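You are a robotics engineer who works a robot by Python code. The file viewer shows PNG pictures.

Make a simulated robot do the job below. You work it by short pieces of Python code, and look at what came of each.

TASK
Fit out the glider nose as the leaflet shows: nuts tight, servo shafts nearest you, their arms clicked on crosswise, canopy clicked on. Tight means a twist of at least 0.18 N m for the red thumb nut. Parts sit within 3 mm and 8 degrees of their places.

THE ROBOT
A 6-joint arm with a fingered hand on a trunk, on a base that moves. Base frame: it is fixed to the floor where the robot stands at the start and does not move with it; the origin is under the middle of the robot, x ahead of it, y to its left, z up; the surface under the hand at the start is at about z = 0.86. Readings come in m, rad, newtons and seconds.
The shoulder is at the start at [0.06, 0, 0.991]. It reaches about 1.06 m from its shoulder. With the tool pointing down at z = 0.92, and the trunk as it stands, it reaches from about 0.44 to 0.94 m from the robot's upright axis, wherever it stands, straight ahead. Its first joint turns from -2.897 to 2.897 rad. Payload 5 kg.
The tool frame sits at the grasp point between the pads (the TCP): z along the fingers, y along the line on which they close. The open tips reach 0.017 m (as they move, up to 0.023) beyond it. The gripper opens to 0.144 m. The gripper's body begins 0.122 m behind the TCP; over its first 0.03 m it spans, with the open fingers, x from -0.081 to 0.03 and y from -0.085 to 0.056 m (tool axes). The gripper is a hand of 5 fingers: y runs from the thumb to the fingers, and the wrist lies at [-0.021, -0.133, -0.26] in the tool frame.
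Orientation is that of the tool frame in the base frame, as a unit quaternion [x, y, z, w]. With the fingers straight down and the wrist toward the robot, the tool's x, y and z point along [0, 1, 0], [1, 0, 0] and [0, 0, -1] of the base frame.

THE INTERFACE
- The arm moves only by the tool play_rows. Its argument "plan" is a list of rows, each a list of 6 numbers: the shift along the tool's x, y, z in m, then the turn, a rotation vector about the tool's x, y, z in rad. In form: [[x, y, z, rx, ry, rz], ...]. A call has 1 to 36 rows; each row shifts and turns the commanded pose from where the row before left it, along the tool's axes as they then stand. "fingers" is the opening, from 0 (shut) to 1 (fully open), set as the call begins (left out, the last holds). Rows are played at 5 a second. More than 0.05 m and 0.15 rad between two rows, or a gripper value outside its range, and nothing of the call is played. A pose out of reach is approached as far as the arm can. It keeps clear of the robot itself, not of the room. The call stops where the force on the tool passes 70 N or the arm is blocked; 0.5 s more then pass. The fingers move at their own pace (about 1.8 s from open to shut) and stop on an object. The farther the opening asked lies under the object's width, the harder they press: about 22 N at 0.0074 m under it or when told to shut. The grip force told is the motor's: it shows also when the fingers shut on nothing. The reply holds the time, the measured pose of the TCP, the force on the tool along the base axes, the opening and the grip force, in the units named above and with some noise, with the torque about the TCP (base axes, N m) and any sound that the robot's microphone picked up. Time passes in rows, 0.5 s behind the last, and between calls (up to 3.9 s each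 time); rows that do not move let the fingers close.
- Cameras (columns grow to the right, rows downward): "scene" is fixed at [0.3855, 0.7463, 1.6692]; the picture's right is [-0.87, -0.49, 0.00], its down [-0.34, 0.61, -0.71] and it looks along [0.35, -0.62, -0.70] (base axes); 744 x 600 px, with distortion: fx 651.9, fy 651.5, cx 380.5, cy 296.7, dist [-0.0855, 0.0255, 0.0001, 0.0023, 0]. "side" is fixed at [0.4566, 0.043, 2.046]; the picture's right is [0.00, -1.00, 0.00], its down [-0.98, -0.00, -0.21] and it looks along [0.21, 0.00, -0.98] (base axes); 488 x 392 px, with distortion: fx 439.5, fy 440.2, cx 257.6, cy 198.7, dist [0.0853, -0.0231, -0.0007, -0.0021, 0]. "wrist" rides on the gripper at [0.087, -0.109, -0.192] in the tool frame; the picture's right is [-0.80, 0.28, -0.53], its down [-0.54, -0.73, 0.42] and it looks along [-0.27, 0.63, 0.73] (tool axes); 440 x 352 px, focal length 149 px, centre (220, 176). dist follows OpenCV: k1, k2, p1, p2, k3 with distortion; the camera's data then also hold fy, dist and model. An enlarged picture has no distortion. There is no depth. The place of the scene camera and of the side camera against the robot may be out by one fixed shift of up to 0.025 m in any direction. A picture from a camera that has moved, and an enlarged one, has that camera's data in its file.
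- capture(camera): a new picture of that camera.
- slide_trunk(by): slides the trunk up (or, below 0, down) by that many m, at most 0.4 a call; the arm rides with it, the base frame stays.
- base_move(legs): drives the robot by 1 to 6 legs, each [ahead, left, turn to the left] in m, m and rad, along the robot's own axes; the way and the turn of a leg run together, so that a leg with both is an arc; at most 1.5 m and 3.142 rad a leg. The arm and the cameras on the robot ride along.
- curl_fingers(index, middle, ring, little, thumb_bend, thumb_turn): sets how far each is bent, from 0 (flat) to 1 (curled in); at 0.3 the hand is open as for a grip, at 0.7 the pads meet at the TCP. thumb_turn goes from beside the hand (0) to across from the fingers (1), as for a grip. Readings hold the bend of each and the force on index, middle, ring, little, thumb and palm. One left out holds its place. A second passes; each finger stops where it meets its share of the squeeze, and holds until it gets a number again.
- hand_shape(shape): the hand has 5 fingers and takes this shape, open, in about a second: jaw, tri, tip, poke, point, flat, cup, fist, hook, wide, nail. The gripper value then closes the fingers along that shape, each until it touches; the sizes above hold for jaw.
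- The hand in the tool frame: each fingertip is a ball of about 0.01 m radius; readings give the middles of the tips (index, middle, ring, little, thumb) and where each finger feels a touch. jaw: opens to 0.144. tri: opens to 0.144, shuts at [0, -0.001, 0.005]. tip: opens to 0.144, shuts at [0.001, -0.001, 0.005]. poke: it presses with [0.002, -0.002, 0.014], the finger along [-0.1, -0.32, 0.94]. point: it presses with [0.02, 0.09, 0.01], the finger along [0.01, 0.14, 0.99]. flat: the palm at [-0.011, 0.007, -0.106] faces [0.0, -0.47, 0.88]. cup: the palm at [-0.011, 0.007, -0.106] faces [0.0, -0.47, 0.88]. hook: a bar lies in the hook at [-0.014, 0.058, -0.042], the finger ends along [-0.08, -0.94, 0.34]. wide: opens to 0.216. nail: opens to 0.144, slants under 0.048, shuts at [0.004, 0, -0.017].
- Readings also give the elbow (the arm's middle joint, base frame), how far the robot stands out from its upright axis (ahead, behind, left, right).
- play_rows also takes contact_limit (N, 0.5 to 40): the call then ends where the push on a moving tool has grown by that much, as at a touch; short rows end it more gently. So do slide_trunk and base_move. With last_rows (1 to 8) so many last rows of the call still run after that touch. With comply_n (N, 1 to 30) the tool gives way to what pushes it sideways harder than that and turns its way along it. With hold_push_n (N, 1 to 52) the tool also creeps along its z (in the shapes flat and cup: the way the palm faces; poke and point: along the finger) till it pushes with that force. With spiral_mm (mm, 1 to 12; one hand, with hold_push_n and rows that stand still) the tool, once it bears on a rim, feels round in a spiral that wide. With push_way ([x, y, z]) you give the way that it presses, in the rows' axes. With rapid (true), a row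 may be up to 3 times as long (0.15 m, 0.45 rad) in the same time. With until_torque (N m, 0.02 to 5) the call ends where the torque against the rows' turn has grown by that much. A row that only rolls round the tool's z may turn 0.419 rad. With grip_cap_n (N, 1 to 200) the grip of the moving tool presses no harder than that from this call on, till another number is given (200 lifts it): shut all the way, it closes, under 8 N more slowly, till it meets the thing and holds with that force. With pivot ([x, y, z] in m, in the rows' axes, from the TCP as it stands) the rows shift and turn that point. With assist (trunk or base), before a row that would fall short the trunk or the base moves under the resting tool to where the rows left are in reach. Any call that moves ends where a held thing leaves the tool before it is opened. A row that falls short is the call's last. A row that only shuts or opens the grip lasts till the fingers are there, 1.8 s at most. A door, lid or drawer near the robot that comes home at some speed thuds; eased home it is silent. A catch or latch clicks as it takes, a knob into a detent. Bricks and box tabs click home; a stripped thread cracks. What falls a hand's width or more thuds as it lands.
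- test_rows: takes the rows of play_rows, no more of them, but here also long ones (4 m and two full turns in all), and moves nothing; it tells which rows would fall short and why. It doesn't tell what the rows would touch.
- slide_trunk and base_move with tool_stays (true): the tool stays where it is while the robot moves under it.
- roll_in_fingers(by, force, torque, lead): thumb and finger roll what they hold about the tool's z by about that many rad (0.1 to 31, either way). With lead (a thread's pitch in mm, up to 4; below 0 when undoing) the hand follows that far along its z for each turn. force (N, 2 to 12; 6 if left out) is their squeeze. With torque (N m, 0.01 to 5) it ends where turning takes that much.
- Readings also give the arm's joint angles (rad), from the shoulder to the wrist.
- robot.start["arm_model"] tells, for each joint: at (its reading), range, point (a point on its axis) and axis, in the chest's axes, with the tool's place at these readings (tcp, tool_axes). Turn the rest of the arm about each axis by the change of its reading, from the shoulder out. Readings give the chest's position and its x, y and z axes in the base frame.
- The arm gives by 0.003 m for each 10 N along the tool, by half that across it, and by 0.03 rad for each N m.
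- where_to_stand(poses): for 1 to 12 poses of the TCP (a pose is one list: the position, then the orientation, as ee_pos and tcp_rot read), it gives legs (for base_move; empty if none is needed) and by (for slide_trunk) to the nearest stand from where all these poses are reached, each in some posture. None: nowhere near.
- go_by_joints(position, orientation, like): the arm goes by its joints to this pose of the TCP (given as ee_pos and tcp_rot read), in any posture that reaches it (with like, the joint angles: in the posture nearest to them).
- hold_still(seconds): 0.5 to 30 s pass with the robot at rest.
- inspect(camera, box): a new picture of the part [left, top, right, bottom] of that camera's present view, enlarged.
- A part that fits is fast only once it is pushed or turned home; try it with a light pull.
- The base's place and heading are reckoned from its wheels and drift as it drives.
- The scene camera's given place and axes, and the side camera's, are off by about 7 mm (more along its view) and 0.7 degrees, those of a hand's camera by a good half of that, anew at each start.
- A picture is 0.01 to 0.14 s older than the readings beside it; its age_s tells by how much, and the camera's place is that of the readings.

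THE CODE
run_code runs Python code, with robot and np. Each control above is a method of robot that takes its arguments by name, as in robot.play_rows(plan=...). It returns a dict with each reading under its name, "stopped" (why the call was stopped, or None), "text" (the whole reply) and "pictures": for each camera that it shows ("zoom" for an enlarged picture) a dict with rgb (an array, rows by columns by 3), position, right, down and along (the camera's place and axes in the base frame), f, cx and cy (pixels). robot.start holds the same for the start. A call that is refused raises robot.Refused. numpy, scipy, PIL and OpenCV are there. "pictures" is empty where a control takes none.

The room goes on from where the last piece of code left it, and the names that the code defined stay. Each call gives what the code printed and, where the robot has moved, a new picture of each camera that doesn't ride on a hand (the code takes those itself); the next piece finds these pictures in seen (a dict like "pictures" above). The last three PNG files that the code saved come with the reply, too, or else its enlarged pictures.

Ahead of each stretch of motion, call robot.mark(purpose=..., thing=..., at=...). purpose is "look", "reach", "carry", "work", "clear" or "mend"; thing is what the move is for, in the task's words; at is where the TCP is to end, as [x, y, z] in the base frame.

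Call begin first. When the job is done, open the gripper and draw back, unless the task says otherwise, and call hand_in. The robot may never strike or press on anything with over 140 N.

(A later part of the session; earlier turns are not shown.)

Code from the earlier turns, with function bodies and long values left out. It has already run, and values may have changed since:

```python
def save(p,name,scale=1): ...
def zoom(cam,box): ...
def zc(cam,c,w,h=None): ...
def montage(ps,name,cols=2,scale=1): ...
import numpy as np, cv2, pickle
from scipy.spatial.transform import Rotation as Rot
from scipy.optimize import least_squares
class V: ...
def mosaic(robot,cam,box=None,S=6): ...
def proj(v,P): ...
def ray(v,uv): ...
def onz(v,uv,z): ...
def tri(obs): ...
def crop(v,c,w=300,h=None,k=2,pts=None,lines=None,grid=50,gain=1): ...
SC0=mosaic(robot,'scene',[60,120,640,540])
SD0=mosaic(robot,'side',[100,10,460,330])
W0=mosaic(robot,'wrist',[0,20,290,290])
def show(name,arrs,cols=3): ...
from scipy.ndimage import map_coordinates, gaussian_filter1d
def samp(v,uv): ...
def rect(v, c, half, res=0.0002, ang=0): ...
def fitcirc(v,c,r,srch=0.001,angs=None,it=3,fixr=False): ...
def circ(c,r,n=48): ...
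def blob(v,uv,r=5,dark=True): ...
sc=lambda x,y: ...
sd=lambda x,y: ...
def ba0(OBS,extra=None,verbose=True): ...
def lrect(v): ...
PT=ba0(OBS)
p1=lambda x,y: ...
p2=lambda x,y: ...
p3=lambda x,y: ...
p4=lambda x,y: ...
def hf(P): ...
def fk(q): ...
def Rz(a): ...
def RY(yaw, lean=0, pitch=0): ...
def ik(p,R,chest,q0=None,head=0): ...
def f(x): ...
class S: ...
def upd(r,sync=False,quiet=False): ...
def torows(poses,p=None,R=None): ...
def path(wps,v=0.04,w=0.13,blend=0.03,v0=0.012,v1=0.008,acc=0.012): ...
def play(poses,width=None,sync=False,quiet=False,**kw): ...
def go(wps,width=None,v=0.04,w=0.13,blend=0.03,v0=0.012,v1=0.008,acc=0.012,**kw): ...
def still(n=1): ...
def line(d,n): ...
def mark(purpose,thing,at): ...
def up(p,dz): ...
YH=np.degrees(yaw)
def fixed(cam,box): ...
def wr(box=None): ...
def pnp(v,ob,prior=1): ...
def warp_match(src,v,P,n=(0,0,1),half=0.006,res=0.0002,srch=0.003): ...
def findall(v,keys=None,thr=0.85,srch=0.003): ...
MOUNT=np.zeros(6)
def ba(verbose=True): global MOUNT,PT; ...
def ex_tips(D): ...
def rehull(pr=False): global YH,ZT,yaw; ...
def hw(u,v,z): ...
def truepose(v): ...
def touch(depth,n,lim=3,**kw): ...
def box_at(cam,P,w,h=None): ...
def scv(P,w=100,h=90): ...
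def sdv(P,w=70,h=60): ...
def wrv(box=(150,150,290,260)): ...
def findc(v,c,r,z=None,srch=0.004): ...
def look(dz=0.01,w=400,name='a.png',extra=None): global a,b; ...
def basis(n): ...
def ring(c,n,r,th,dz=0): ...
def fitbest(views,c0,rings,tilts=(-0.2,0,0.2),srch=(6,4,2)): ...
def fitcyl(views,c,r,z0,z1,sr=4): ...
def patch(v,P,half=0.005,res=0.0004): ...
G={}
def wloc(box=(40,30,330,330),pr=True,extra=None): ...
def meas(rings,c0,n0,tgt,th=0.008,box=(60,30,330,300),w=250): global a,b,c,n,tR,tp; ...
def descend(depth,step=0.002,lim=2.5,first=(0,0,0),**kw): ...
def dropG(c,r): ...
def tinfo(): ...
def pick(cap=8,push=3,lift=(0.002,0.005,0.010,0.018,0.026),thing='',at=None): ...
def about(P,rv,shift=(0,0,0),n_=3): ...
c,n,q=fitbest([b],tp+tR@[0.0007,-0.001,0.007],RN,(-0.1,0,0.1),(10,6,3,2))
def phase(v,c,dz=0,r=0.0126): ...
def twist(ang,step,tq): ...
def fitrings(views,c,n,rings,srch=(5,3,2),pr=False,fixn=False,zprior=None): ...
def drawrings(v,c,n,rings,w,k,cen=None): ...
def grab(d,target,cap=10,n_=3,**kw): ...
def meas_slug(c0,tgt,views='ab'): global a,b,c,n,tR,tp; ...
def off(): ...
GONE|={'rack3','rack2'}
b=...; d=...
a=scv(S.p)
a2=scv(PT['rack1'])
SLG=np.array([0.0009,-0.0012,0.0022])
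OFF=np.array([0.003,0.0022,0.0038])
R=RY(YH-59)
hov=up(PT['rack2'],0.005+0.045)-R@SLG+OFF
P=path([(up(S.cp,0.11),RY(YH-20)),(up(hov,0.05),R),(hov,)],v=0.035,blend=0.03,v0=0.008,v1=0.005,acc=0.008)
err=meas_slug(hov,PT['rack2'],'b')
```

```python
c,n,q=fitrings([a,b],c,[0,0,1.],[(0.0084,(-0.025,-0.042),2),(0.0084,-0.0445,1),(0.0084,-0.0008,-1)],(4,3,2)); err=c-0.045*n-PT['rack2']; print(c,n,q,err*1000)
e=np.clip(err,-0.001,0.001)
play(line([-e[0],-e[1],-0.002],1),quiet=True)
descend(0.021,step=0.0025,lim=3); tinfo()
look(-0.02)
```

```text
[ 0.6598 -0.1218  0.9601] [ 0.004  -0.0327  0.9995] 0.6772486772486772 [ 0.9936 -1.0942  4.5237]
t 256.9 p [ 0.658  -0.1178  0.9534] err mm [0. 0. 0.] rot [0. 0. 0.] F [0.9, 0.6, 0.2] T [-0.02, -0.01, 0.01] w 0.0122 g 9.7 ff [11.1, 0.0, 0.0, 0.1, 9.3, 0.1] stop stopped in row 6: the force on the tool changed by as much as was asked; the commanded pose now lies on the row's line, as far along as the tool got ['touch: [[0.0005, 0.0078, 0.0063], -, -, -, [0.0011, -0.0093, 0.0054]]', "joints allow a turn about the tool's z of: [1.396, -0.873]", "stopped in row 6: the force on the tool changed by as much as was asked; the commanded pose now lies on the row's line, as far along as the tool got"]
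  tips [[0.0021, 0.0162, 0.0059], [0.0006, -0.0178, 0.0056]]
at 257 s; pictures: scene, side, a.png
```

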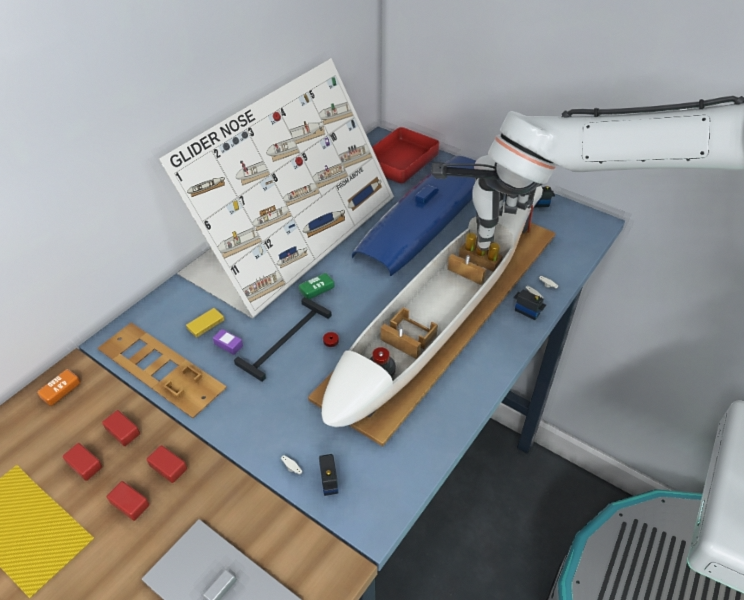

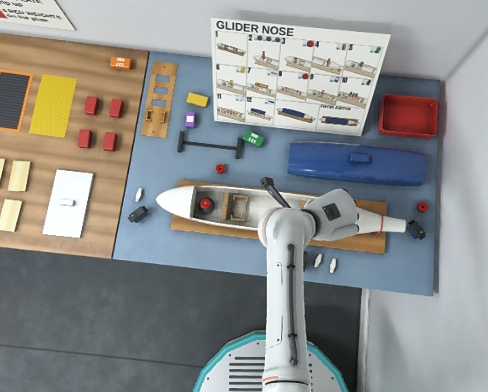

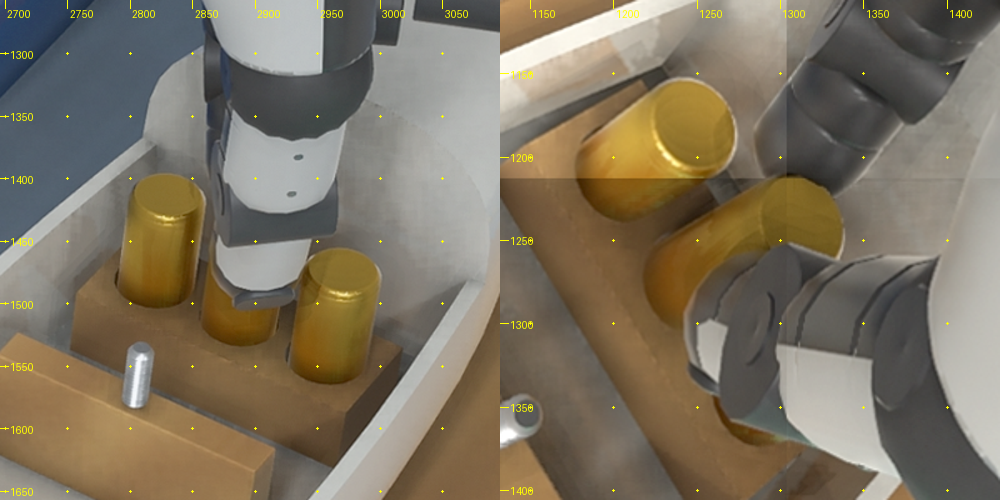

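```python
descend(0.011,step=0.002,lim=4); tinfo()
look(-0.02)
```

```text
t 258.2 p [ 0.6574 -0.1188  0.9516] err mm [0. 0. 0.] rot [0. 0. 0.] F [0.2, 1.7, -0.4] T [-0.08, 0.04, 0.03] w 0.0121 g 10.0 ff [13.2, 0.0, 0.0, 0.0, 10.0, 0.0] stop stopped in row 4: the force on the tool changed by as much as was asked; the commanded pose now lies on the row's line, as far along as the tool got ['touch: [[0.0022, 0.0088, 0.0065], -, -, -, [0.0023, -0.0107, 0.0047]]', "joints allow a turn about the tool's z of: [1.396, -0.873]", "stopped in row 4: the force on the tool changed by as much as was asked; the commanded pose now lies on the row's line, as far along as the tool got"]
  tips [[0.0023, 0.0142, 0.0061], [0.0006, -0.0178, 0.0056]]
at 258 s; pictures: scene, side, a.png
```

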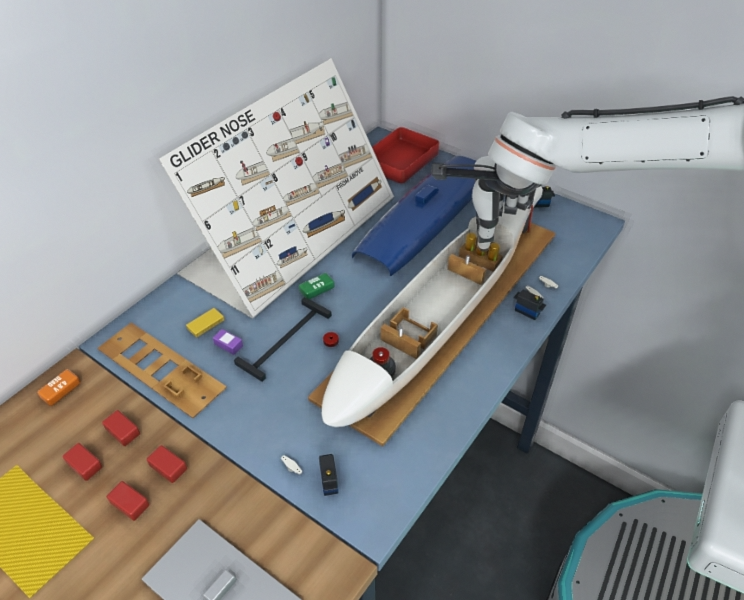

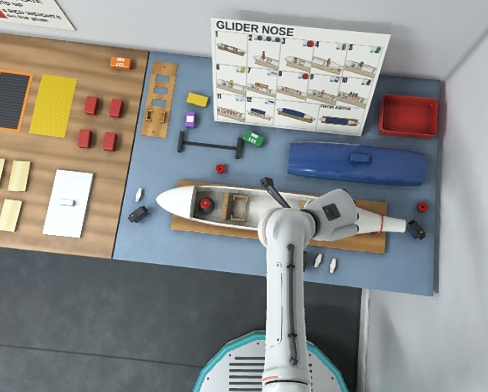

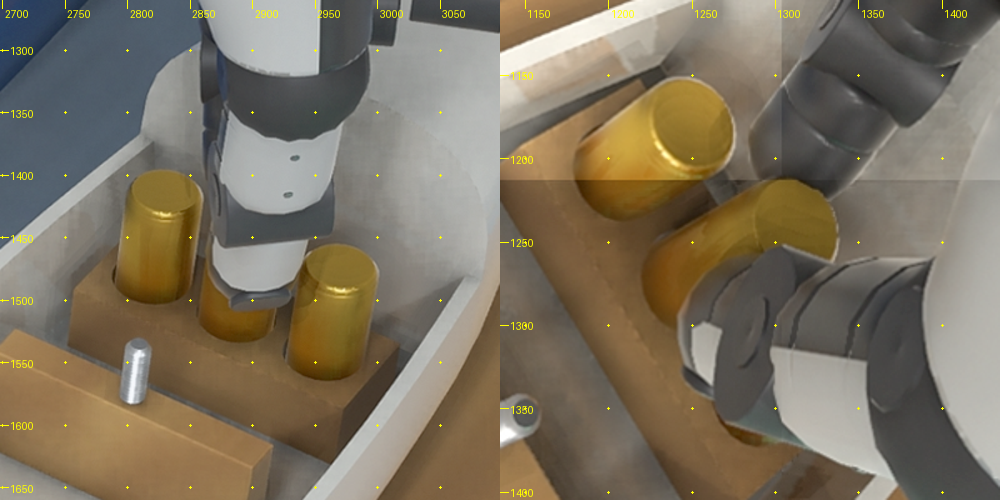

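```python
mark('clear','brass slug',up(S.cp,0.09))
sh=S.cR@np.array([0,-0.0015,0])
play([(S.cp+sh+[0,0,0.001],S.cR),(S.cp+sh+[0,0,0.003],S.cR),(S.cp+sh+[0,0,0.006],S.cR)],width=0.020,quiet=True)
go([(up(S.cp,0.04),),(np.array([0.66,-0.10,1.06]),RY(-35))],v=0.03,v0=0.01,v1=0.012,acc=0.008)
def zscan(P,half=0.012,views=None):
    views=views or (SD0,SC0); uv=proj(views[0],P); zs=np.arange(0.858,0.90,0.0002)
    s=[(patch(views[0],onz(views[0],uv,z),half)*patch(views[1],onz(views[0],uv,z),half)).sum() for z in zs]; return onz(views[0],uv,zs[int(np.argmax(s))]),max(s)
cB=zscan(onz(SD0,sd(581,353),0.873),0.008); cR_=zscan(onz(SD0,sd(328,278),0.873),0.010); print(cB,cR_)
cP=onz(SD0,sd(359,201),0.868)
a2=scv(PT['rack2'])
ims=[rect(v,c_,0.045,0.0002) for c_ in (cB[0],cP,cR_[0]) for v in (SD0,SC0)]
show('a.png',[ims[0],ims[2],ims[4],ims[1],ims[3],ims[5]],3); print(cP)
show('b.png',[crop(a2,proj(a2,PT['rack2']),300,k=1.33,gain=1.3)],1)
```

```text
t 261.3 p [ 0.6568 -0.1019  1.0602] err mm [-3.2 -1.9  0.2] rot [-2. -5. -4.] F [0.2, 0.0, 0.2] T [0.01, -0.04, 0.0] w 0.0214 g 0.1 ff [0.0, 0.1, 0.1, 0.1, 0.0, 0.0] stop None ["joints allow a turn about the tool's z of: [1.571, -2.269]"]
(array([0.8898, 0.0599, 0.8764]), np.float64(0.9905075513050475)) (array([0.9454, 0.241 , 0.8764]), np.float64(0.9910747427569382))
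[1.0085 0.2223 0.868 ]
at 261 s; pictures: scene, side, a.png, b.png
```

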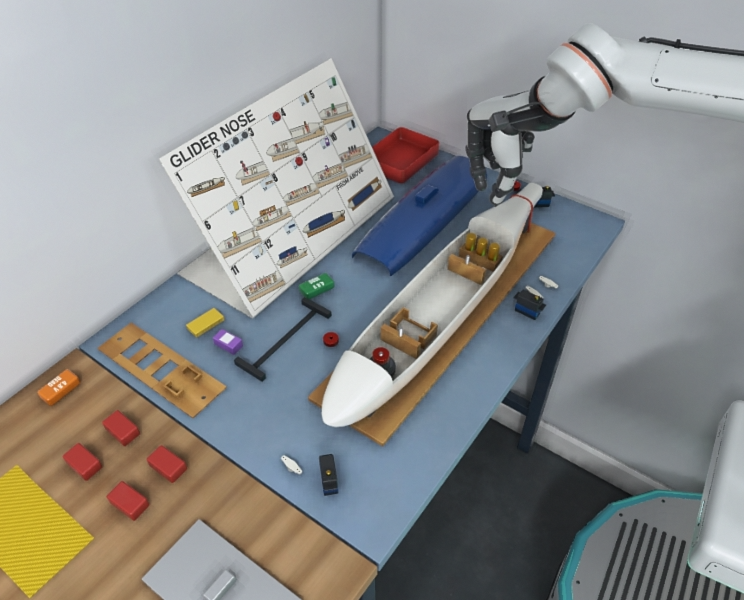

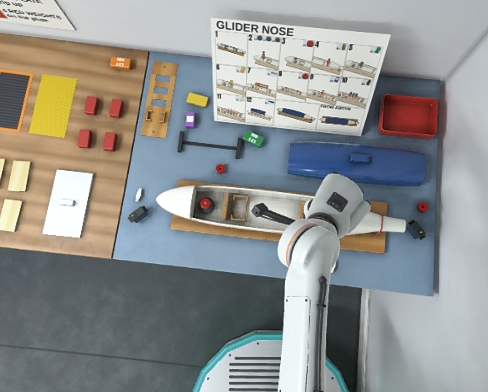

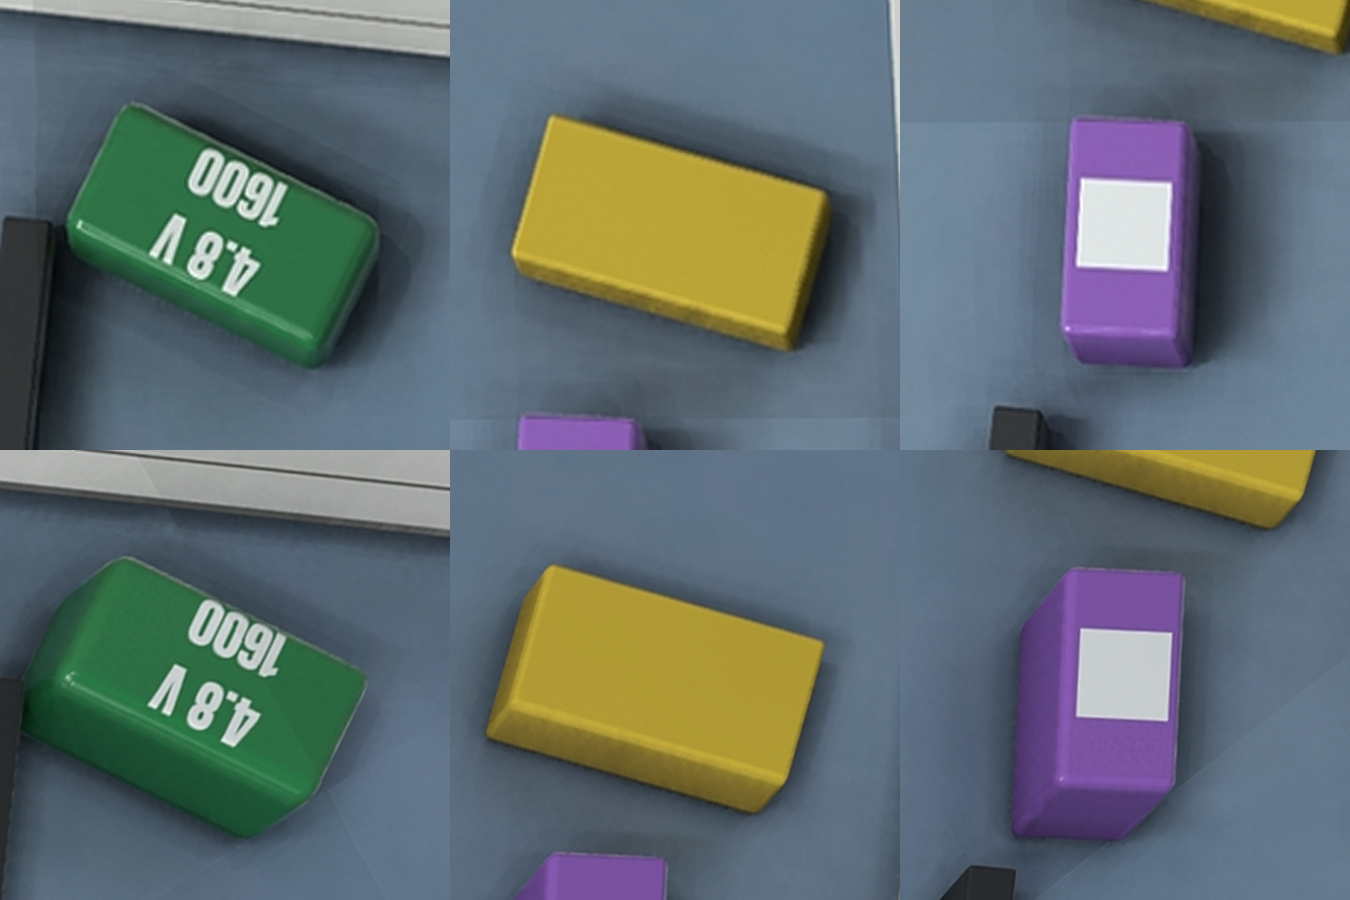

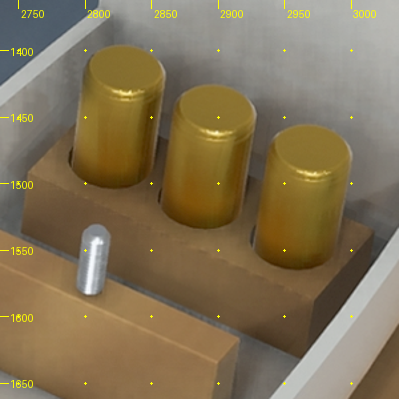

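```python
from scipy.spatial import ConvexHull
SG=np.array([[i,j,k] for i in (-1,1) for j in (-1,1) for k in (-1,1)],float)
def edge_search(v,p,N,sr,col=None):
    s=np.arange(-sr-1.5,sr+1.51,0.25); I=gaussian_filter1d(samp(v,p[:,None]+N[:,None]*s[None,:,None]),2.5,axis=1)
    if col is None: g=np.linalg.norm(np.gradient(I,axis=1),axis=2)
    else: g=-np.gradient(I@np.array(col,float),axis=1)
    j=g[:,6:-6].argmax(1)+6; gm=g[np.arange(len(p)),j]
    return p+N*s[j][:,None],(gm>0.5)&(j>6)&(j<len(s)-7)
def fitbox(views,c,R,size,r,free='xyY',srch=(8,5,3,2),col=None):
    # x: dpos(3), drot(3), dsize(3); free letters: xyz, R(oll) P(itch) Y(aw), l w h
    idx=['xyzRPYlwh'.index(k) for k in free]; x=np.zeros(9); c=np.array(c,float); size=np.array(size,float)
    def cor(x): return c+x[:3]+(SG*((size+x[6:])/2-r))@(Rot.from_rotvec(x[3:6]).as_matrix()@R).T
    for sr in srch:
        E=[]
        for v in views:
            C=cor(x); U=proj(v,C); h=ConvexHull(U).vertices
            for i,j in zip(h,np.roll(h,-1)):
                L=np.linalg.norm(U[j]-U[i]); m=max(2,int(L/4)); t=np.linspace(0.05,0.95,m)[:,None]
                P=C[i]*(1-t)+C[j]*t; d=P-v.pos; nrm=np.cross(C[j]-C[i],d[0]); nrm/=np.linalg.norm(nrm)
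                if nrm@(P[0]-C.mean(0))<0: nrm=-nrm
                p=proj(v,P+r*nrm); T=(U[j]-U[i])/L; N=np.array([T[1],-T[0]]); N=N*np.sign(N@(p[0]-U.mean(0)))
                q,ok=edge_search(v,p,np.tile(N,(m,1)),sr,col); E.append((v,i,j,t[ok],nrm,q[ok],N))
        def f(y):
            z=x.copy(); z[idx]=y; C=cor(z)
            return np.concatenate([(proj(v,C[i]*(1-t)+C[j]*t+r*nrm)-q)@N for v,i,j,t,nrm,q,N in E])
        o=least_squares(f,x[idx],loss='cauchy',f_scale=0.7,x_scale=np.array([1e-3]*3+[0.03]*3+[1e-3]*3)[idx]); x[idx]=o.x
    return c+x[:3],Rot.from_rotvec(x[3:6]).as_matrix()@R,size+x[6:],float(np.mean(np.abs(o.fun)<0.8))
def boxlines(v,c,R,size):
    C=c+(SG*np.array(size)/2)@R.T; U=proj(v,C)
    return [[U[i],U[j]] for i in range(8) for j in range(i) if np.abs(SG[i]-SG[j]).sum()==2]
def yawof(R): return float(np.degrees(np.arctan2(R[1,0],R[0,0])))
GRN,YEL,PUR=(-1,1.2,-0.6),(0.6,0.5,-1.2),(0.8,-1.5,0.7)
BOX={}
for k,(c0,y0,sz,r_,col) in {'batt':(up(cB[0],-0.009),64,(.056,.028,.018),0.003,GRN),'pad':(up(cP,-0.005),74,(.056,.028,.010),0.001,YEL),'rec':(up(cR_[0],-0.009),-2,(.042,.023,.018),0.002,PUR)}.items():
    o=fitbox([SD0,SC0],c0,Rz(y0),sz,r_,'xyzYlwh',col=col); BOX[k]=o; print(k,o[0],yawof(o[1]),o[2],o[3])
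tH1,tH2=PT['trayH1'],PT['trayH2']; ty=np.arctan2(*(tH2-tH1)[[1,0]]); print(np.degrees(ty))
show('a.png',[np.rot90(rect(SD0,(tH1+tH2)/2,(0.13,0.045),0.0002,ty)),np.rot90(rect(SC0,(tH1+tH2)/2+[0,0,0.010],(0.13,0.045),0.0002,ty)),np.rot90(rect(SD0,(tH1+tH2)/2+[0,0,0.010],(0.13,0.045),0.0002,ty))],1)
```

```text
batt [0.8904 0.0607 0.8675] 64.0067639373507 [0.0571 0.029  0.0167] 0.9832402234636871
pad [1.009  0.2237 0.8635] 74.09481142422209 [0.0577 0.0297 0.0096] 1.0
rec [0.9455 0.2413 0.8674] -2.7092396586079555 [0.0438 0.0239 0.0177] 1.0
-6.270238802489578
at 261 s; pictures: a.png
```

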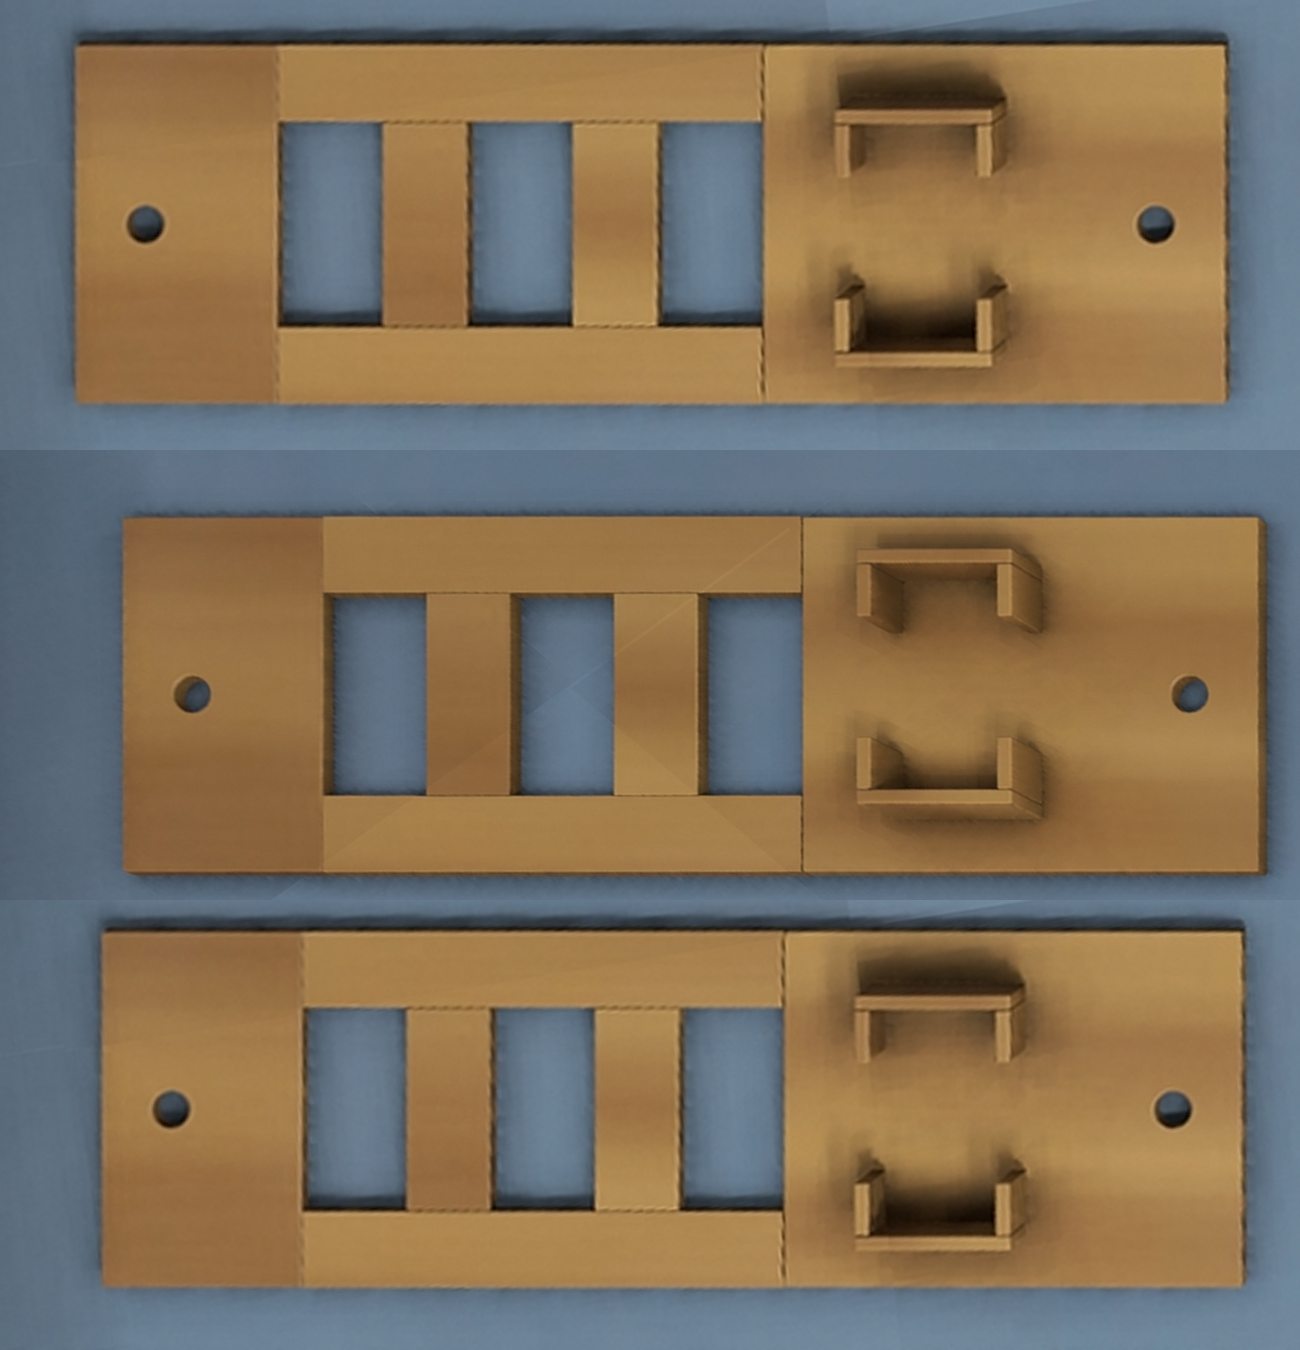

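```python
def handsph(w,shape='tip'):
    h=w/2
    if shape=='tip':
        ind=[((0.001,h+0.0105,0.0056),0.0095),((0.003,h+0.0205,-0.0128),0.011),((0.006,h*0.6+0.040,-0.04),0.012),((0.009,0.044,-0.085),0.014)]
        th=[((0,-h-0.011,0.004),0.0105),((0.004,-h-0.027,-0.022),0.012),((0.006,-h*0.6-0.047,-0.055),0.015),((0.008,-0.06,-0.10),0.026)]
    else:
        ind=[((0.003,h+0.010,-0.016),0.0095),((0.002,h+0.031,-0.023),0.011),((0.006,h*0.6+0.056,-0.045),0.012),((0.009,0.044,-0.085),0.014)]
        th=[((0.003,-h-0.011,-0.018),0.0105),((0.003,-h-0.039,-0.029),0.012),((0.004,-h*0.6-0.052,-0.062),0.015),((0.008,-0.06,-0.10),0.026)]
    chains=[ind,th,[((-0.014,0.009,-0.041),.012),((-0.015,0.038,-0.045),.012),((-0.015,0.044,-0.088),.015)],
     [((-0.037,0.005,-0.052),.012),((-0.038,0.035,-0.052),.012),((-0.04,0.04,-0.093),.015)],[((-0.055,0,-0.062),.012),((-0.06,0.028,-0.065),.012),((-0.066,0.03,-0.105),.015),((-0.06,-0.035,-0.145),.021),((-0.021,-0.065,-0.17),.035),((-0.021,-0.133,-0.26),.052)],
     [((0.009,0.044,-0.085),0.016),((0.01,-0.04,-0.14),.022)],[((0.087,-0.109,-0.192),.022),((0.0,-0.09,-0.21),.012)]]
    out=[]
    for ch in chains:
        for (p,r),(q,s) in zip(ch[:-1],ch[1:]):
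            for t in np.linspace(0,1,4): out.append(np.r_[np.array(p)*(1-t)+np.array(q)*t,r*(1-t)+s*t])
    return np.array(out)
b=wloc(); tp,tR=truepose(b)
HS=handsph(0.0214); Cw=tp+HS[:,:3]@tR.T
def sphl(v):
    th=np.linspace(0,2*np.pi,24); return [proj(v,c_)+v.F*r/((c_-v.pos)@v.R[:,2])*np.stack([np.cos(th),np.sin(th)],1) for c_,r in zip(Cw[::3],HS[::3,3])]
a=scv(up(tp,0.1),190,170); a2=sdv(up(tp,0.12),140,120)
show('a.png',[crop(a,proj(a,up(tp,0.1)),1000,k=0.7,lines=sphl(a),grid=0,gain=1.3),crop(a2,proj(a2,up(tp,0.12)),700,k=1,lines=sphl(a2),grid=0)],2)
lf=[tri([(SC0,sc(557,599)),(SD0,sd(425,285))])[0],tri([(SC0,sc(981,240)),(SD0,sd(1009,344))])[0],tri([(SC0,sc(314,164)),(W0,(1107,143))])[0],tri([(SC0,sc(562,581)),(SD0,sd(436,279)),(W0,(894,524))])[0]]
print(lf)
```

```text
wloc n 39 good 35 med 0.16 dx [0.2 0.8 0.7 0.1 2.1 1. ] sd [0.23 0.18 0.13] tool-reading [-0.2 -0.  -0. ] tool-cmd [-3.4 -1.9  0.2]
[array([0.9457, 0.1731, 0.8646]), array([ 0.9027, -0.246 ,  0.8606]), array([1.0787, 0.1499, 1.0971]), array([0.9485, 0.1639, 0.8698])]
at 261 s; pictures: a.png
```

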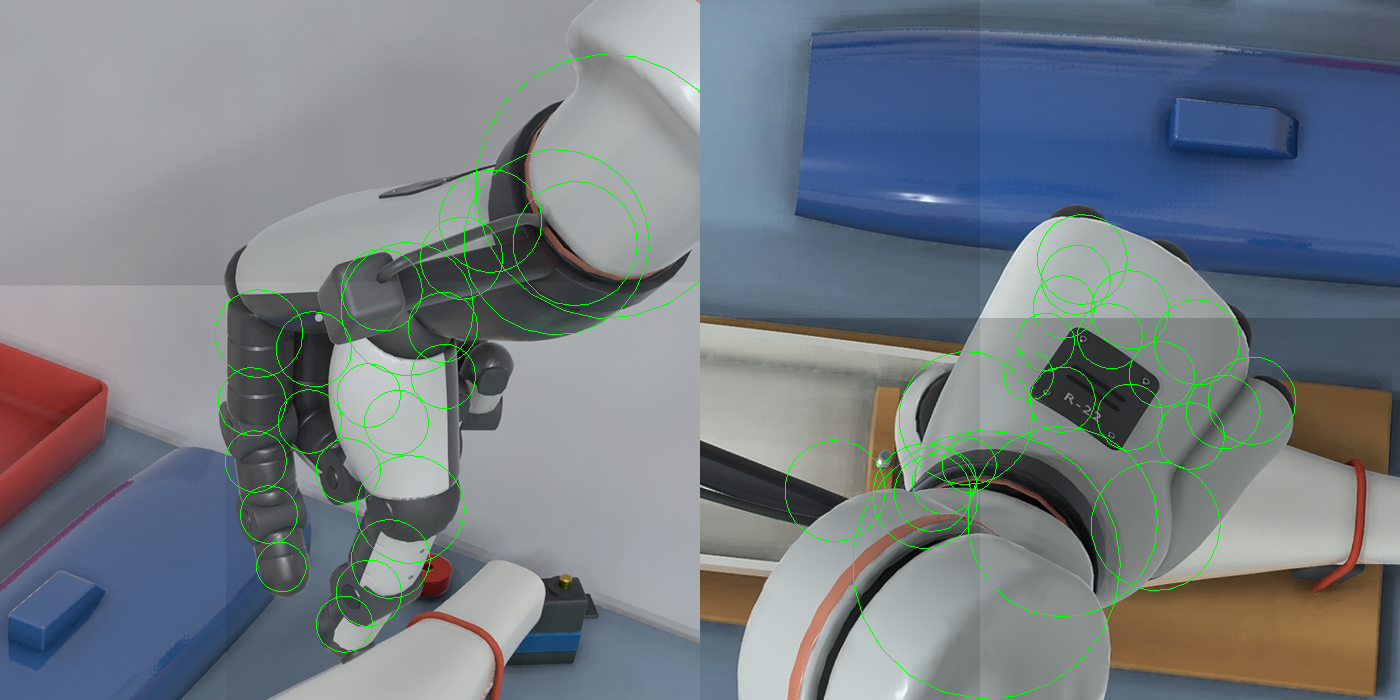

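```python
_hs=handsph
def handsph(w,shape='tip'):
    return np.vstack([_hs(w,shape),[[0.012,0.04,-0.105,.016],[-0.018,0.04,-0.105,.016],[-0.043,0.034,-0.108,.016],[-0.066,0.02,-0.112,.016],[-0.021,-0.133,-0.26,.065],[-0.021,-0.095,-0.21,.05]]])
ENV={}
e1=lf[1]-lf[0]; e1[2]=0; Lw=np.linalg.norm(e1); e1/=Lw; e2=lf[2]-lf[3]; e2-=e1*(e2@e1); e2/=np.linalg.norm(e2); e3=np.cross(e1,e2)
ENV['leaflet']=(lf[0]+e1*Lw/2+e2*0.145,np.array([e1,e2,e3]).T,np.array([Lw,0.30,0.006]))
RHu=Rz(YH)
ENV['wall']=(hw(0,-0.577-0.5,1.0),RHu,np.array([4,1.0,3]))
ENV['backwall']=(hw(0.452+0.5,0,1.0),RHu,np.array([1,4,3]))
for k in BOX: ENV[k]=BOX[k][:3]
ENV['strutR']=(onz(SD0,sd(522.5,391),0.87)-[0,0,0.006],RHu,np.array([0.06,0.011,0.012]))
ENV['strutL']=(onz(SD0,sd(290,366),0.87)-[0,0,0.006],RHu,np.array([0.06,0.011,0.012]))
ENV['boom']=(hw(0,-0.43,0.922),RHu,np.array([0.034,0.07,0.034]))
ENV['canopy']=(onz(SD0,sd(990,455),0.88),RHu,np.array([0.105,0.37,0.042]))
ENV['hull']=(hw(0,-0.1,0.895),RHu,np.array([0.106,0.37,0.054]))
ENV['nose']=(hw(0,0.115,0.915),RHu,np.array([0.085,0.06,0.07])); ENV['tail']=(hw(0,-0.32,0.92),RHu,np.array([0.085,0.075,0.07]))
def clear(p,R,w,shape='tip',skip=(),n=3):
    HS=handsph(w,shape); C=p+HS[:,:3]@R.T; out=[]
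    for k,(c_,Rb,sz) in ENV.items():
        if k in skip: continue
        q=np.abs((C-c_)@Rb)-sz/2; d=np.linalg.norm(np.maximum(q,0),axis=1)+np.minimum(q.max(1),0)-HS[:,3]
        out.append((round(float(d.min()*1000)),k,int(d.argmin())))
    out.append((round(float((C[:,2]-HS[:,3])[1:12].min()*1000-858.5)),'tableI',0)); out.append((round(float((C[24:,2]-HS[24:,3]).min()*1000-858.5)),'table',0))
    return sorted(o for o in out if o[1]!='tableI')[:n]
def tcp_for(P,R,loc=(0.001,-0.001,0.005)): return np.array(P)-R@np.array(loc)
ST=[(0.15,0.10,.991),(0.17,0.12,.991),(0.17,0.17,.991)]
def chk(name,P,R,w,shape='tip',skip=(),loc=(0.001,-0.001,0.005)):
    p=tcp_for(P,R,loc); s=[]
    for st in ST:
        q,e=ik(p,R,np.array(st)); s.append('%.3f e%.2f w%.2f r%.1f'%(e,q[2],q[4],q[5]))
    print(name,clear(p,R,w,shape,skip),s)
cb=BOX['batt'][0]; cp_=BOX['pad'][0]; ep=BOX['pad'][1][:,0]
for l in (0,-10,-20): chk('batt l%d'%l,[cb[0],cb[1],0.872],RY(64,l),0.064,skip=['batt'])
for l,s in ((0,0.012),(-10,0.011),(-15,0.011),(-20,0.0)): chk('pad l%d s%.3f'%(l,s),np.r_[(cp_+s*ep)[:2],0.872],RY(-16,l),0.036,skip=['pad'])
chk('padplace',hw(-0.011,-0.037,0.926),RY(YH+90,-15),0.03,skip=['hull','pad'])
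rung=tH1+(tH2-tH1)*0.1079/0.202
chk('tray',np.r_[rung[:2],0.871],RY(YH),0.016,'nail',loc=(0,0,-0.016),skip=['pad'])
chk('trayplace',hw(0,-0.108,0.935),RY(YH-90),0.016,'nail',loc=(0,0,-0.016),skip=['pad','hull'])
chk('rec',np.r_[BOX['rec'][0][:2],0.872],RY(-2.7),0.05,skip=['rec','pad'])
for y,l in ((-6,-20),(-6,-30),(-60,0),(-96,0),(40,0),(60,0),(84,0),(50,-10),(-80,-10)): chk('nutC y%d l%d'%(y,l),np.r_[PT['nutC'][:2],0.872],RY(y,l),0.031)
chk('servoM',np.r_[PT['servoM'][:2],0.89],RY(-3),0.05); chk('arm2',[0.55,-0.117,0.872],RY(-23),0.03);chk('arm2b',[0.55,-0.117,0.872],RY(-113),0.02);chk('arm3b',[0.537,-0.154,0.872],RY(-105),0.02);chk('arm3c',[0.537,-0.154,0.872],RY(75),0.02)
```

```text
batt l0 [(3, 'leaflet', 43), (6, 'strutR', 0), (39, 'canopy', 17)] ['0.000 e1.17 w1.41 r-2.0', '0.000 e1.25 w1.41 r-2.1', '0.000 e1.16 w1.50 r-2.1']
batt l-10 [(6, 'strutR', 0), (16, 'leaflet', 0), (41, 'canopy', 17)] ['0.000 e1.40 w1.15 r-2.1', '0.000 e1.46 w1.16 r-2.2', '0.000 e1.39 w1.24 r-2.2']
batt l-20 [(6, 'strutR', 1), (16, 'leaflet', 0), (43, 'canopy', 17)] ['0.000 e1.60 w0.91 r-2.2', '0.000 e1.65 w0.93 r-2.3', '0.000 e1.59 w1.01 r-2.4']
pad l0 s0.012 [(-17, 'leaflet', 71), (3, 'rec', 13), (48, 'table', 0)] ['0.000 e1.05 w0.89 r0.5', '0.000 e1.19 w0.82 r0.5', '0.000 e1.23 w0.76 r0.4']
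pad l-10 s0.011 [(2, 'leaflet', 47), (3, 'rec', 13), (49, 'table', 0)] ['0.000 e0.89 w1.10 r0.4', '0.000 e1.06 w1.02 r0.5', '0.000 e1.12 w0.94 r0.5']
pad l-15 s0.011 [(3, 'rec', 13), (12, 'leaflet', 47), (50, 'table', 0)] ['0.000 e0.79 w1.21 r0.4', '0.000 e0.98 w1.12 r0.5', '0.000 e1.06 w1.04 r0.4']
pad l-20 s0.000 [(1, 'rec', 13), (11, 'leaflet', 46), (50, 'table', 0)] ['0.000 e0.74 w1.29 r0.3', '0.000 e0.95 w1.20 r0.4', '0.000 e1.04 w1.11 r0.4']
padplace [(62, 'nose', 7), (104, 'table', 0), (148, 'canopy', 12)] ['0.000 e2.06 w1.33 r-2.6', '0.000 e2.09 w1.37 r-2.7', '0.000 e2.03 w1.46 r-2.8']
tray [(26, 'table', 0), (54, 'rec', 40), (70, 'backwall', 7)] ['0.000 e0.90 w0.89 r0.4', '0.000 e1.07 w0.80 r0.4', '0.000 e1.15 w0.74 r0.4']
trayplace [(90, 'table', 0), (102, 'tail', 7), (109, 'canopy', 3)] ['0.000 e1.94 w1.57 r1.6', '0.000 e2.01 w1.53 r1.6', '0.000 e2.01 w1.45 r1.5']
rec [(4, 'leaflet', 43), (6, 'strutL', 12), (48, 'table', 0)] ['0.000 e1.41 w0.63 r0.3', '0.000 e1.52 w0.58 r0.3', '0.000 e1.54 w0.55 r0.1']
nutC y-6 l-20 [(-8, 'canopy', 6), (3, 'wall', 43), (9, 'boom', 22)] ['0.000 e1.68 w0.47 r-1.4', '0.000 e1.67 w0.51 r-1.5', '0.000 e1.51 w0.59 r-1.6']
nutC y-6 l-30 [(-11, 'canopy', 6), (-7, 'boom', 22), (18, 'wall', 43)] ['0.000 e1.80 w0.22 r-1.3', '0.000 e1.80 w0.25 r-1.5', '0.000 e1.65 w0.32 r-1.6']
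nutC y-60 l0 [(-32, 'wall', 47), (10, 'boom', 21), (28, 'canopy', 3)] ['0.000 e1.62 w0.55 r0.4', '0.000 e1.62 w0.54 r0.3', '0.000 e1.47 w0.58 r0.2']
nutC y-96 l0 [(-14, 'wall', 7), (31, 'canopy', 17), (39, 'boom', 21)] ['0.000 e1.47 w1.05 r1.1', '0.000 e1.48 w1.01 r1.1', '0.000 e1.33 w1.02 r1.0']
nutC y40 l0 [(-128, 'wall', 72), (7, 'canopy', 6), (48, 'table', 0)] ['0.000 e0.76 w1.83 r-2.3', '0.000 e0.70 w1.89 r-2.4', '0.011 e0.21 w2.13 r-2.4']
nutC y60 l0 [(-147, 'wall', 72), (14, 'canopy', 27), (48, 'table', 0)] ['0.007 e0.21 w2.40 r-2.8', '0.010 e0.21 w2.42 r-2.8', '0.035 e0.21 w2.29 r-2.8']
nutC y84 l0 [(-149, 'wall', 72), (17, 'canopy', 35), (35, 'boom', 10)] ['0.045 e0.52 w2.25 r-3.0', '0.051 e0.55 w2.22 r-3.0', '0.069 e0.42 w2.20 r-3.0']
nutC y50 l-10 [(-113, 'wall', 72), (18, 'canopy', 27), (46, 'boom', 60)] ['0.000 e0.95 w1.72 r-2.6', '0.000 e0.90 w1.77 r-2.6', '0.000 e0.39 w2.05 r-2.6']
nutC y-80 l-10 [(-13, 'wall', 39), (35, 'boom', 21), (37, 'canopy', 17)] ['0.000 e1.44 w1.03 r0.8', '0.000 e1.45 w0.99 r0.8', '0.000 e1.30 w1.00 r0.7']
servoM [(11, 'hull', 6), (40, 'tail', 37), (66, 'table', 0)] ['0.000 e2.52 w0.75 r-1.4', '0.000 e2.52 w0.82 r-1.5', '0.000 e2.41 w0.87 r-1.7']
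arm2 [(-6, 'hull', 7), (7, 'tail', 7), (48, 'table', 0)] ['0.000 e2.51 w0.46 r-0.9', '0.000 e2.51 w0.51 r-1.1', '0.000 e2.41 w0.55 r-1.2']
arm2b [(22, 'hull', 19), (48, 'table', 0), (50, 'tail', 61)] ['0.000 e2.23 w1.39 r1.7', '0.000 e2.27 w1.35 r1.7', '0.000 e2.22 w1.26 r1.6']
arm3b [(37, 'hull', 19), (48, 'table', 0), (48, 'tail', 23)] ['0.000 e2.29 w1.22 r1.6', '0.000 e2.32 w1.17 r1.6', '0.000 e2.26 w1.08 r1.5']
arm3c [(-5, 'tail', 45), (8, 'hull', 42), (48, 'table', 0)] ['0.000 e1.86 w1.74 r-2.9', '0.000 e1.85 w1.77 r-3.0', '0.004 e1.71 w1.84 r-3.0']
at 261 s; pictures: none, as the robot has not moved
```

```python
res=[]
for y in range(-100,0,10):
    for l in range(-45,1,5):
        R=RY(y,l); res.append((clear(tcp_for(np.r_[PT['nutC'][:2],0.872],R),R,0.031,n=2),y,l))
res.sort(key=lambda r:-r[0][0][0]); print(*res[:6],sep='\n')
zs=PT['servoM'][2]; print(PT['servoM'],PT['servoL'],PT['servoR'])
SDn=sdv(PT['servoR'])
show('a.png',[rect(SD0,np.r_[PT[k][:2],zs-0.0075],0.045,0.0002) for k in ('servoM','servoL','servoR')]+[rect(SC0,np.r_[PT[k][:2],zs-0.0075],0.045,0.0002) for k in ('servoM','servoL')]+[crop(SC0,proj(SC0,PT['servoM'])+[-40,30],260,k=450/260,gain=1.6)],3)
```

```text
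([(9, 'canopy', 9), (11, 'wall', 35)], -60, -40)
([(7, 'wall', 43), (13, 'canopy', 9)], -60, -35)
([(6, 'wall', 7), (10, 'canopy', 21)], -70, -45)
([(5, 'wall', 7), (16, 'canopy', 21)], -70, -40)
([(5, 'canopy', 9), (14, 'wall', 35)], -60, -45)
([(5, 'canopy', 7), (9, 'wall', 43)], -50, -35)
[ 0.5358 -0.0702  0.902 ] [0.6627 0.3762 0.9023] [ 0.623  -0.3803  0.9018]
at 261 s; pictures: a.png
```

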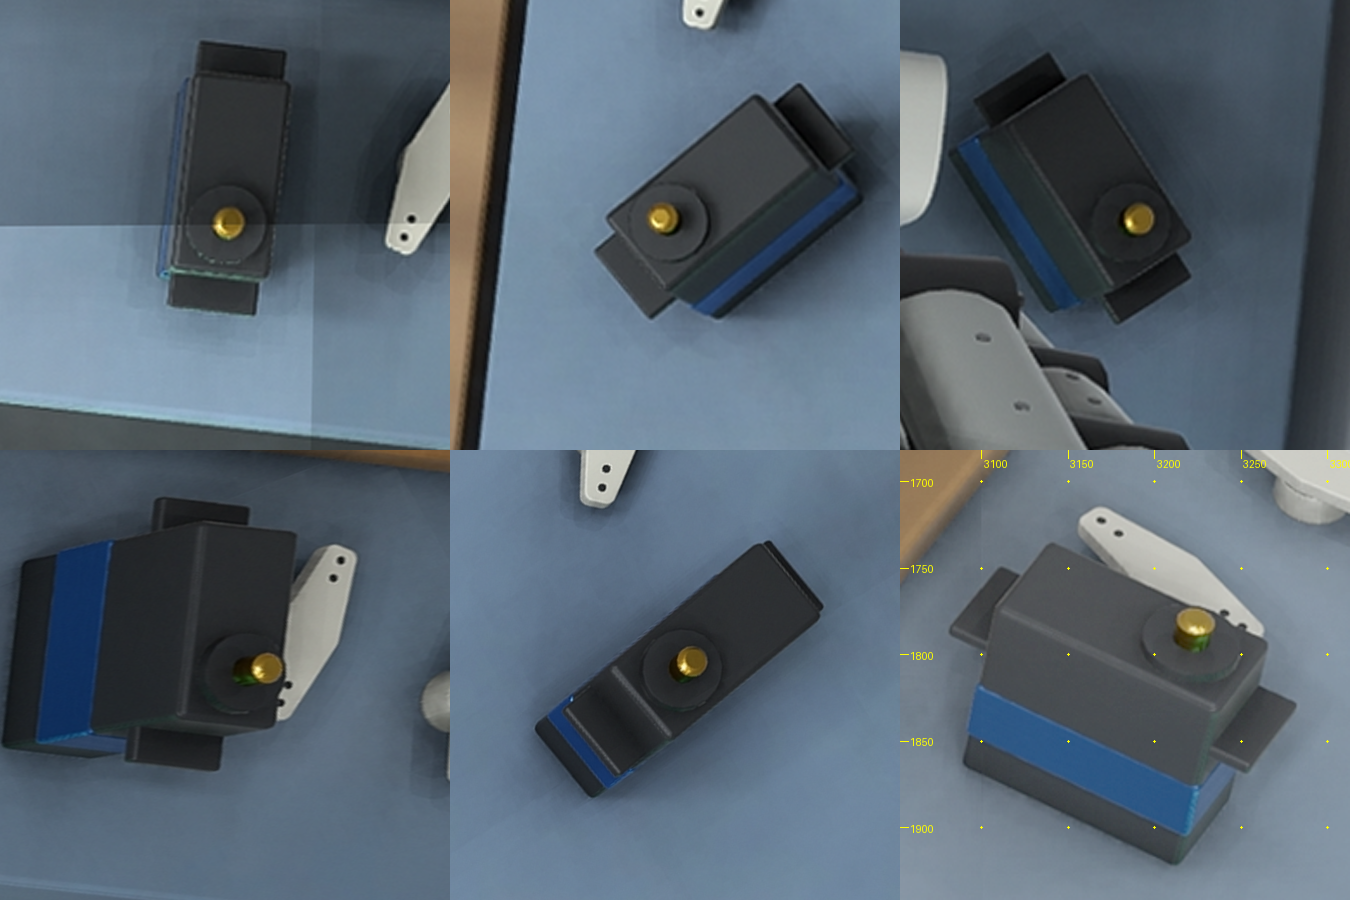

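```python
ODO=[np.eye(3),np.zeros(3)]
_upd=upd
def upd(r,sync=False,quiet=False):
    r=dict(r); r['ee_pos']=list(ODO[0]@np.array(r['ee_pos'])+ODO[1]); r['tcp_rot']=list(Rot.from_matrix(ODO[0]@Rot.from_quat(r['tcp_rot']).as_matrix()).as_quat())
    return _upd(r,sync,quiet)
def wrv(box=(150,150,290,260)):
    v=wr(list(box)); v.pos0=ODO[0]@v.pos0+ODO[1]; v.R0=ODO[0]@v.R0
    v.pos=v.pos0+v.R0@MOUNT[:3]; v.R=v.R0@Rot.from_rotvec(MOUNT[3:]).as_matrix(); return v
mark('reach','battery',[0.83,0.05,1.06])
r=robot.base_move(legs=[[0.17,0.15,0.0]]); upd(r,True); print(r['robot x, y, heading'],r['chest position'])
dropG(PT['rack2'],0.05)
b=wloc()
show('a.png',[crop(b,(1150,1050),1500,k=0.6,grid=0,pts=proj(b,np.array(list(G.values())+[PT[k] for k in PT if k.startswith('L_')])))],1)
```

```text
t 263.2 p [0.8235 0.0477 1.0603] err mm [0. 0. 0.] rot [0. 0. 0.] F [-0.5, 1.1, 0.0] T [-0.05, 0.0, 0.03] w 0.0214 g 0.1 ff [0.0, 0.0, 0.0, 0.1, 0.0, 0.0] stop None []
[0.1654, 0.1514, 0.003] [0.1689, 0.1468, 0.9912]
wloc n 38 good 38 med 0.15 dx [ 2.   0.6  0.8 -0.2  0.9 -1.3] sd [0.16 0.16 0.1 ] tool-reading [ 1.6 -0.9  0.4] tool-cmd [ 1.6 -0.9  0.4]
at 263 s; pictures: scene, side, a.png
```

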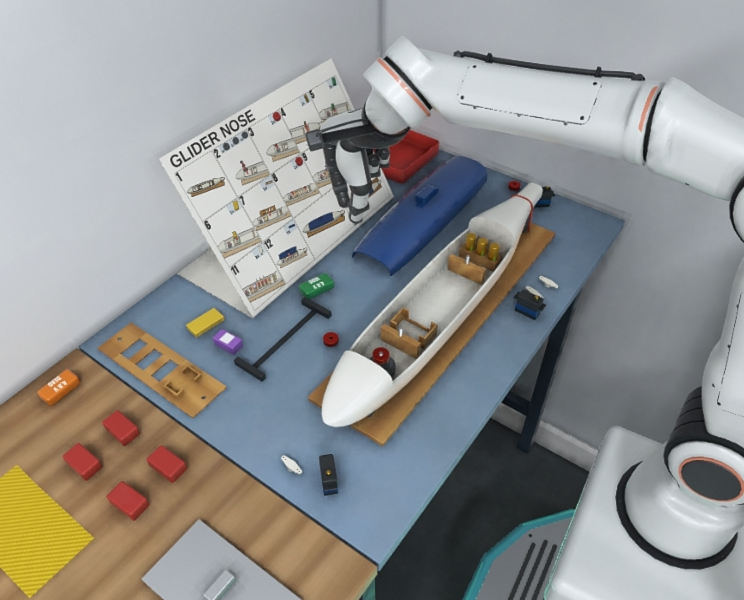

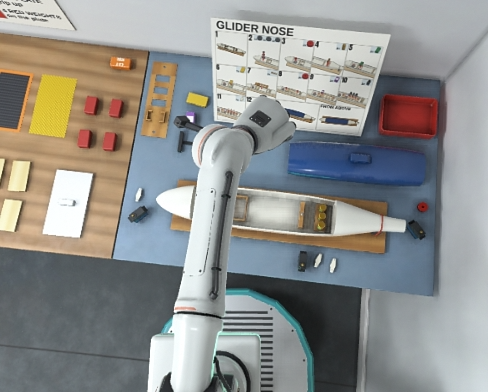

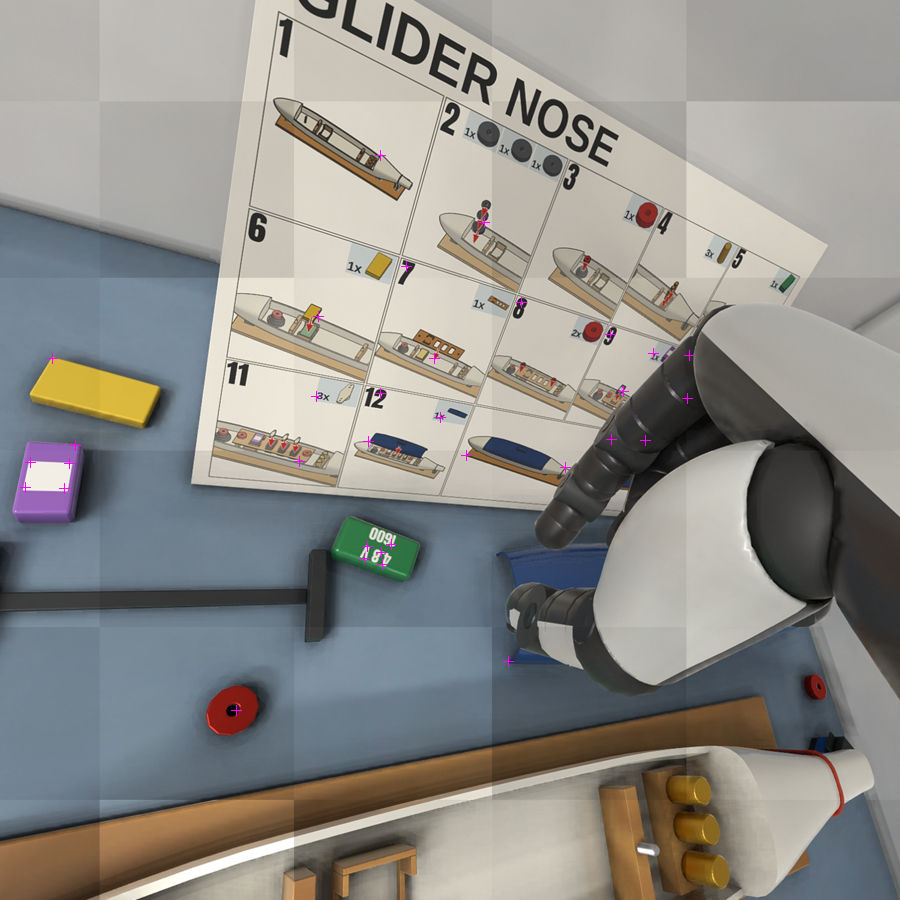

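```python
ODO[1]=np.array([0.0015,-0.0005,0]); S.cp=S.cp+ODO[1]
def pchk(P,w,shape='tip',skip=()):
    m=min((clear(p,R_,w,shape,skip,1)[0],i) for i,(p,R_) in enumerate(P))
    t=robot.test_rows(plan=torows(P[:36]))['text'].split('\n')[0]; print('rows',len(P),'clear',m,t); return m[0][0]>0 and 'every row' in t
R=RY(64,-8); TIP=np.array([0.001,-0.001,0.0047])
gB=np.r_[cb[:2],0.8725]; pB=gB-R@TIP+[0.001,0.001,0.001]
mark('reach','battery',pB)
P=path([(pB+[-0.03,0,0.11],RY(45,-6)),(up(pB,0.06),R),(up(pB,0.02),)],v=0.03,w=0.13,blend=0.02,v0=0.01,v1=0.005,acc=0.008)
if pchk(P,0.066,skip=['batt']):
    play(P,width=0.066); tinfo()
    b=wloc(); tp,tR=truepose(b); d=tR.T@(gB-tp); print(d)
    a=scv(S.p); show('a.png',[crop(a,proj(a,S.p),500,k=1,gain=1.3),crop(b,proj(b,S.p),500,k=1,gain=1.3,lines=boxlines(b,*BOX['batt'][:3]))],2)
```

```text
rows 18 clear ((19, 'strutR', 0), 17) every row is in reach
t 267.2 p [0.8907 0.0617 0.8991] err mm [-1.5 -0.7  0.8] rot [ 3.  5. -1.] F [0.3, -0.1, -0.2] T [0.01, 0.0, 0.0] w 0.0633 g 0.1 ff [0.0, 0.0, 0.1, 0.0, 0.0, 0.0] stop None ["joints allow a turn about the tool's z of: [0.873, -0.698]"]
  tips [[0.0006, 0.0432, 0.0063], [-0.0006, -0.0437, 0.004]]
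wloc n 27 good 20 med 0.46 dx [ 0.2  1.8  1.2  0.2  2.6 -3.6] sd [0.19 0.12 0.18] tool-reading [0.4 0.6 0.4] tool-cmd [-1.  -0.1  1.2]
[ 0.0035 -0.0017  0.0267]
at 267 s; pictures: scene, side, a.png
```

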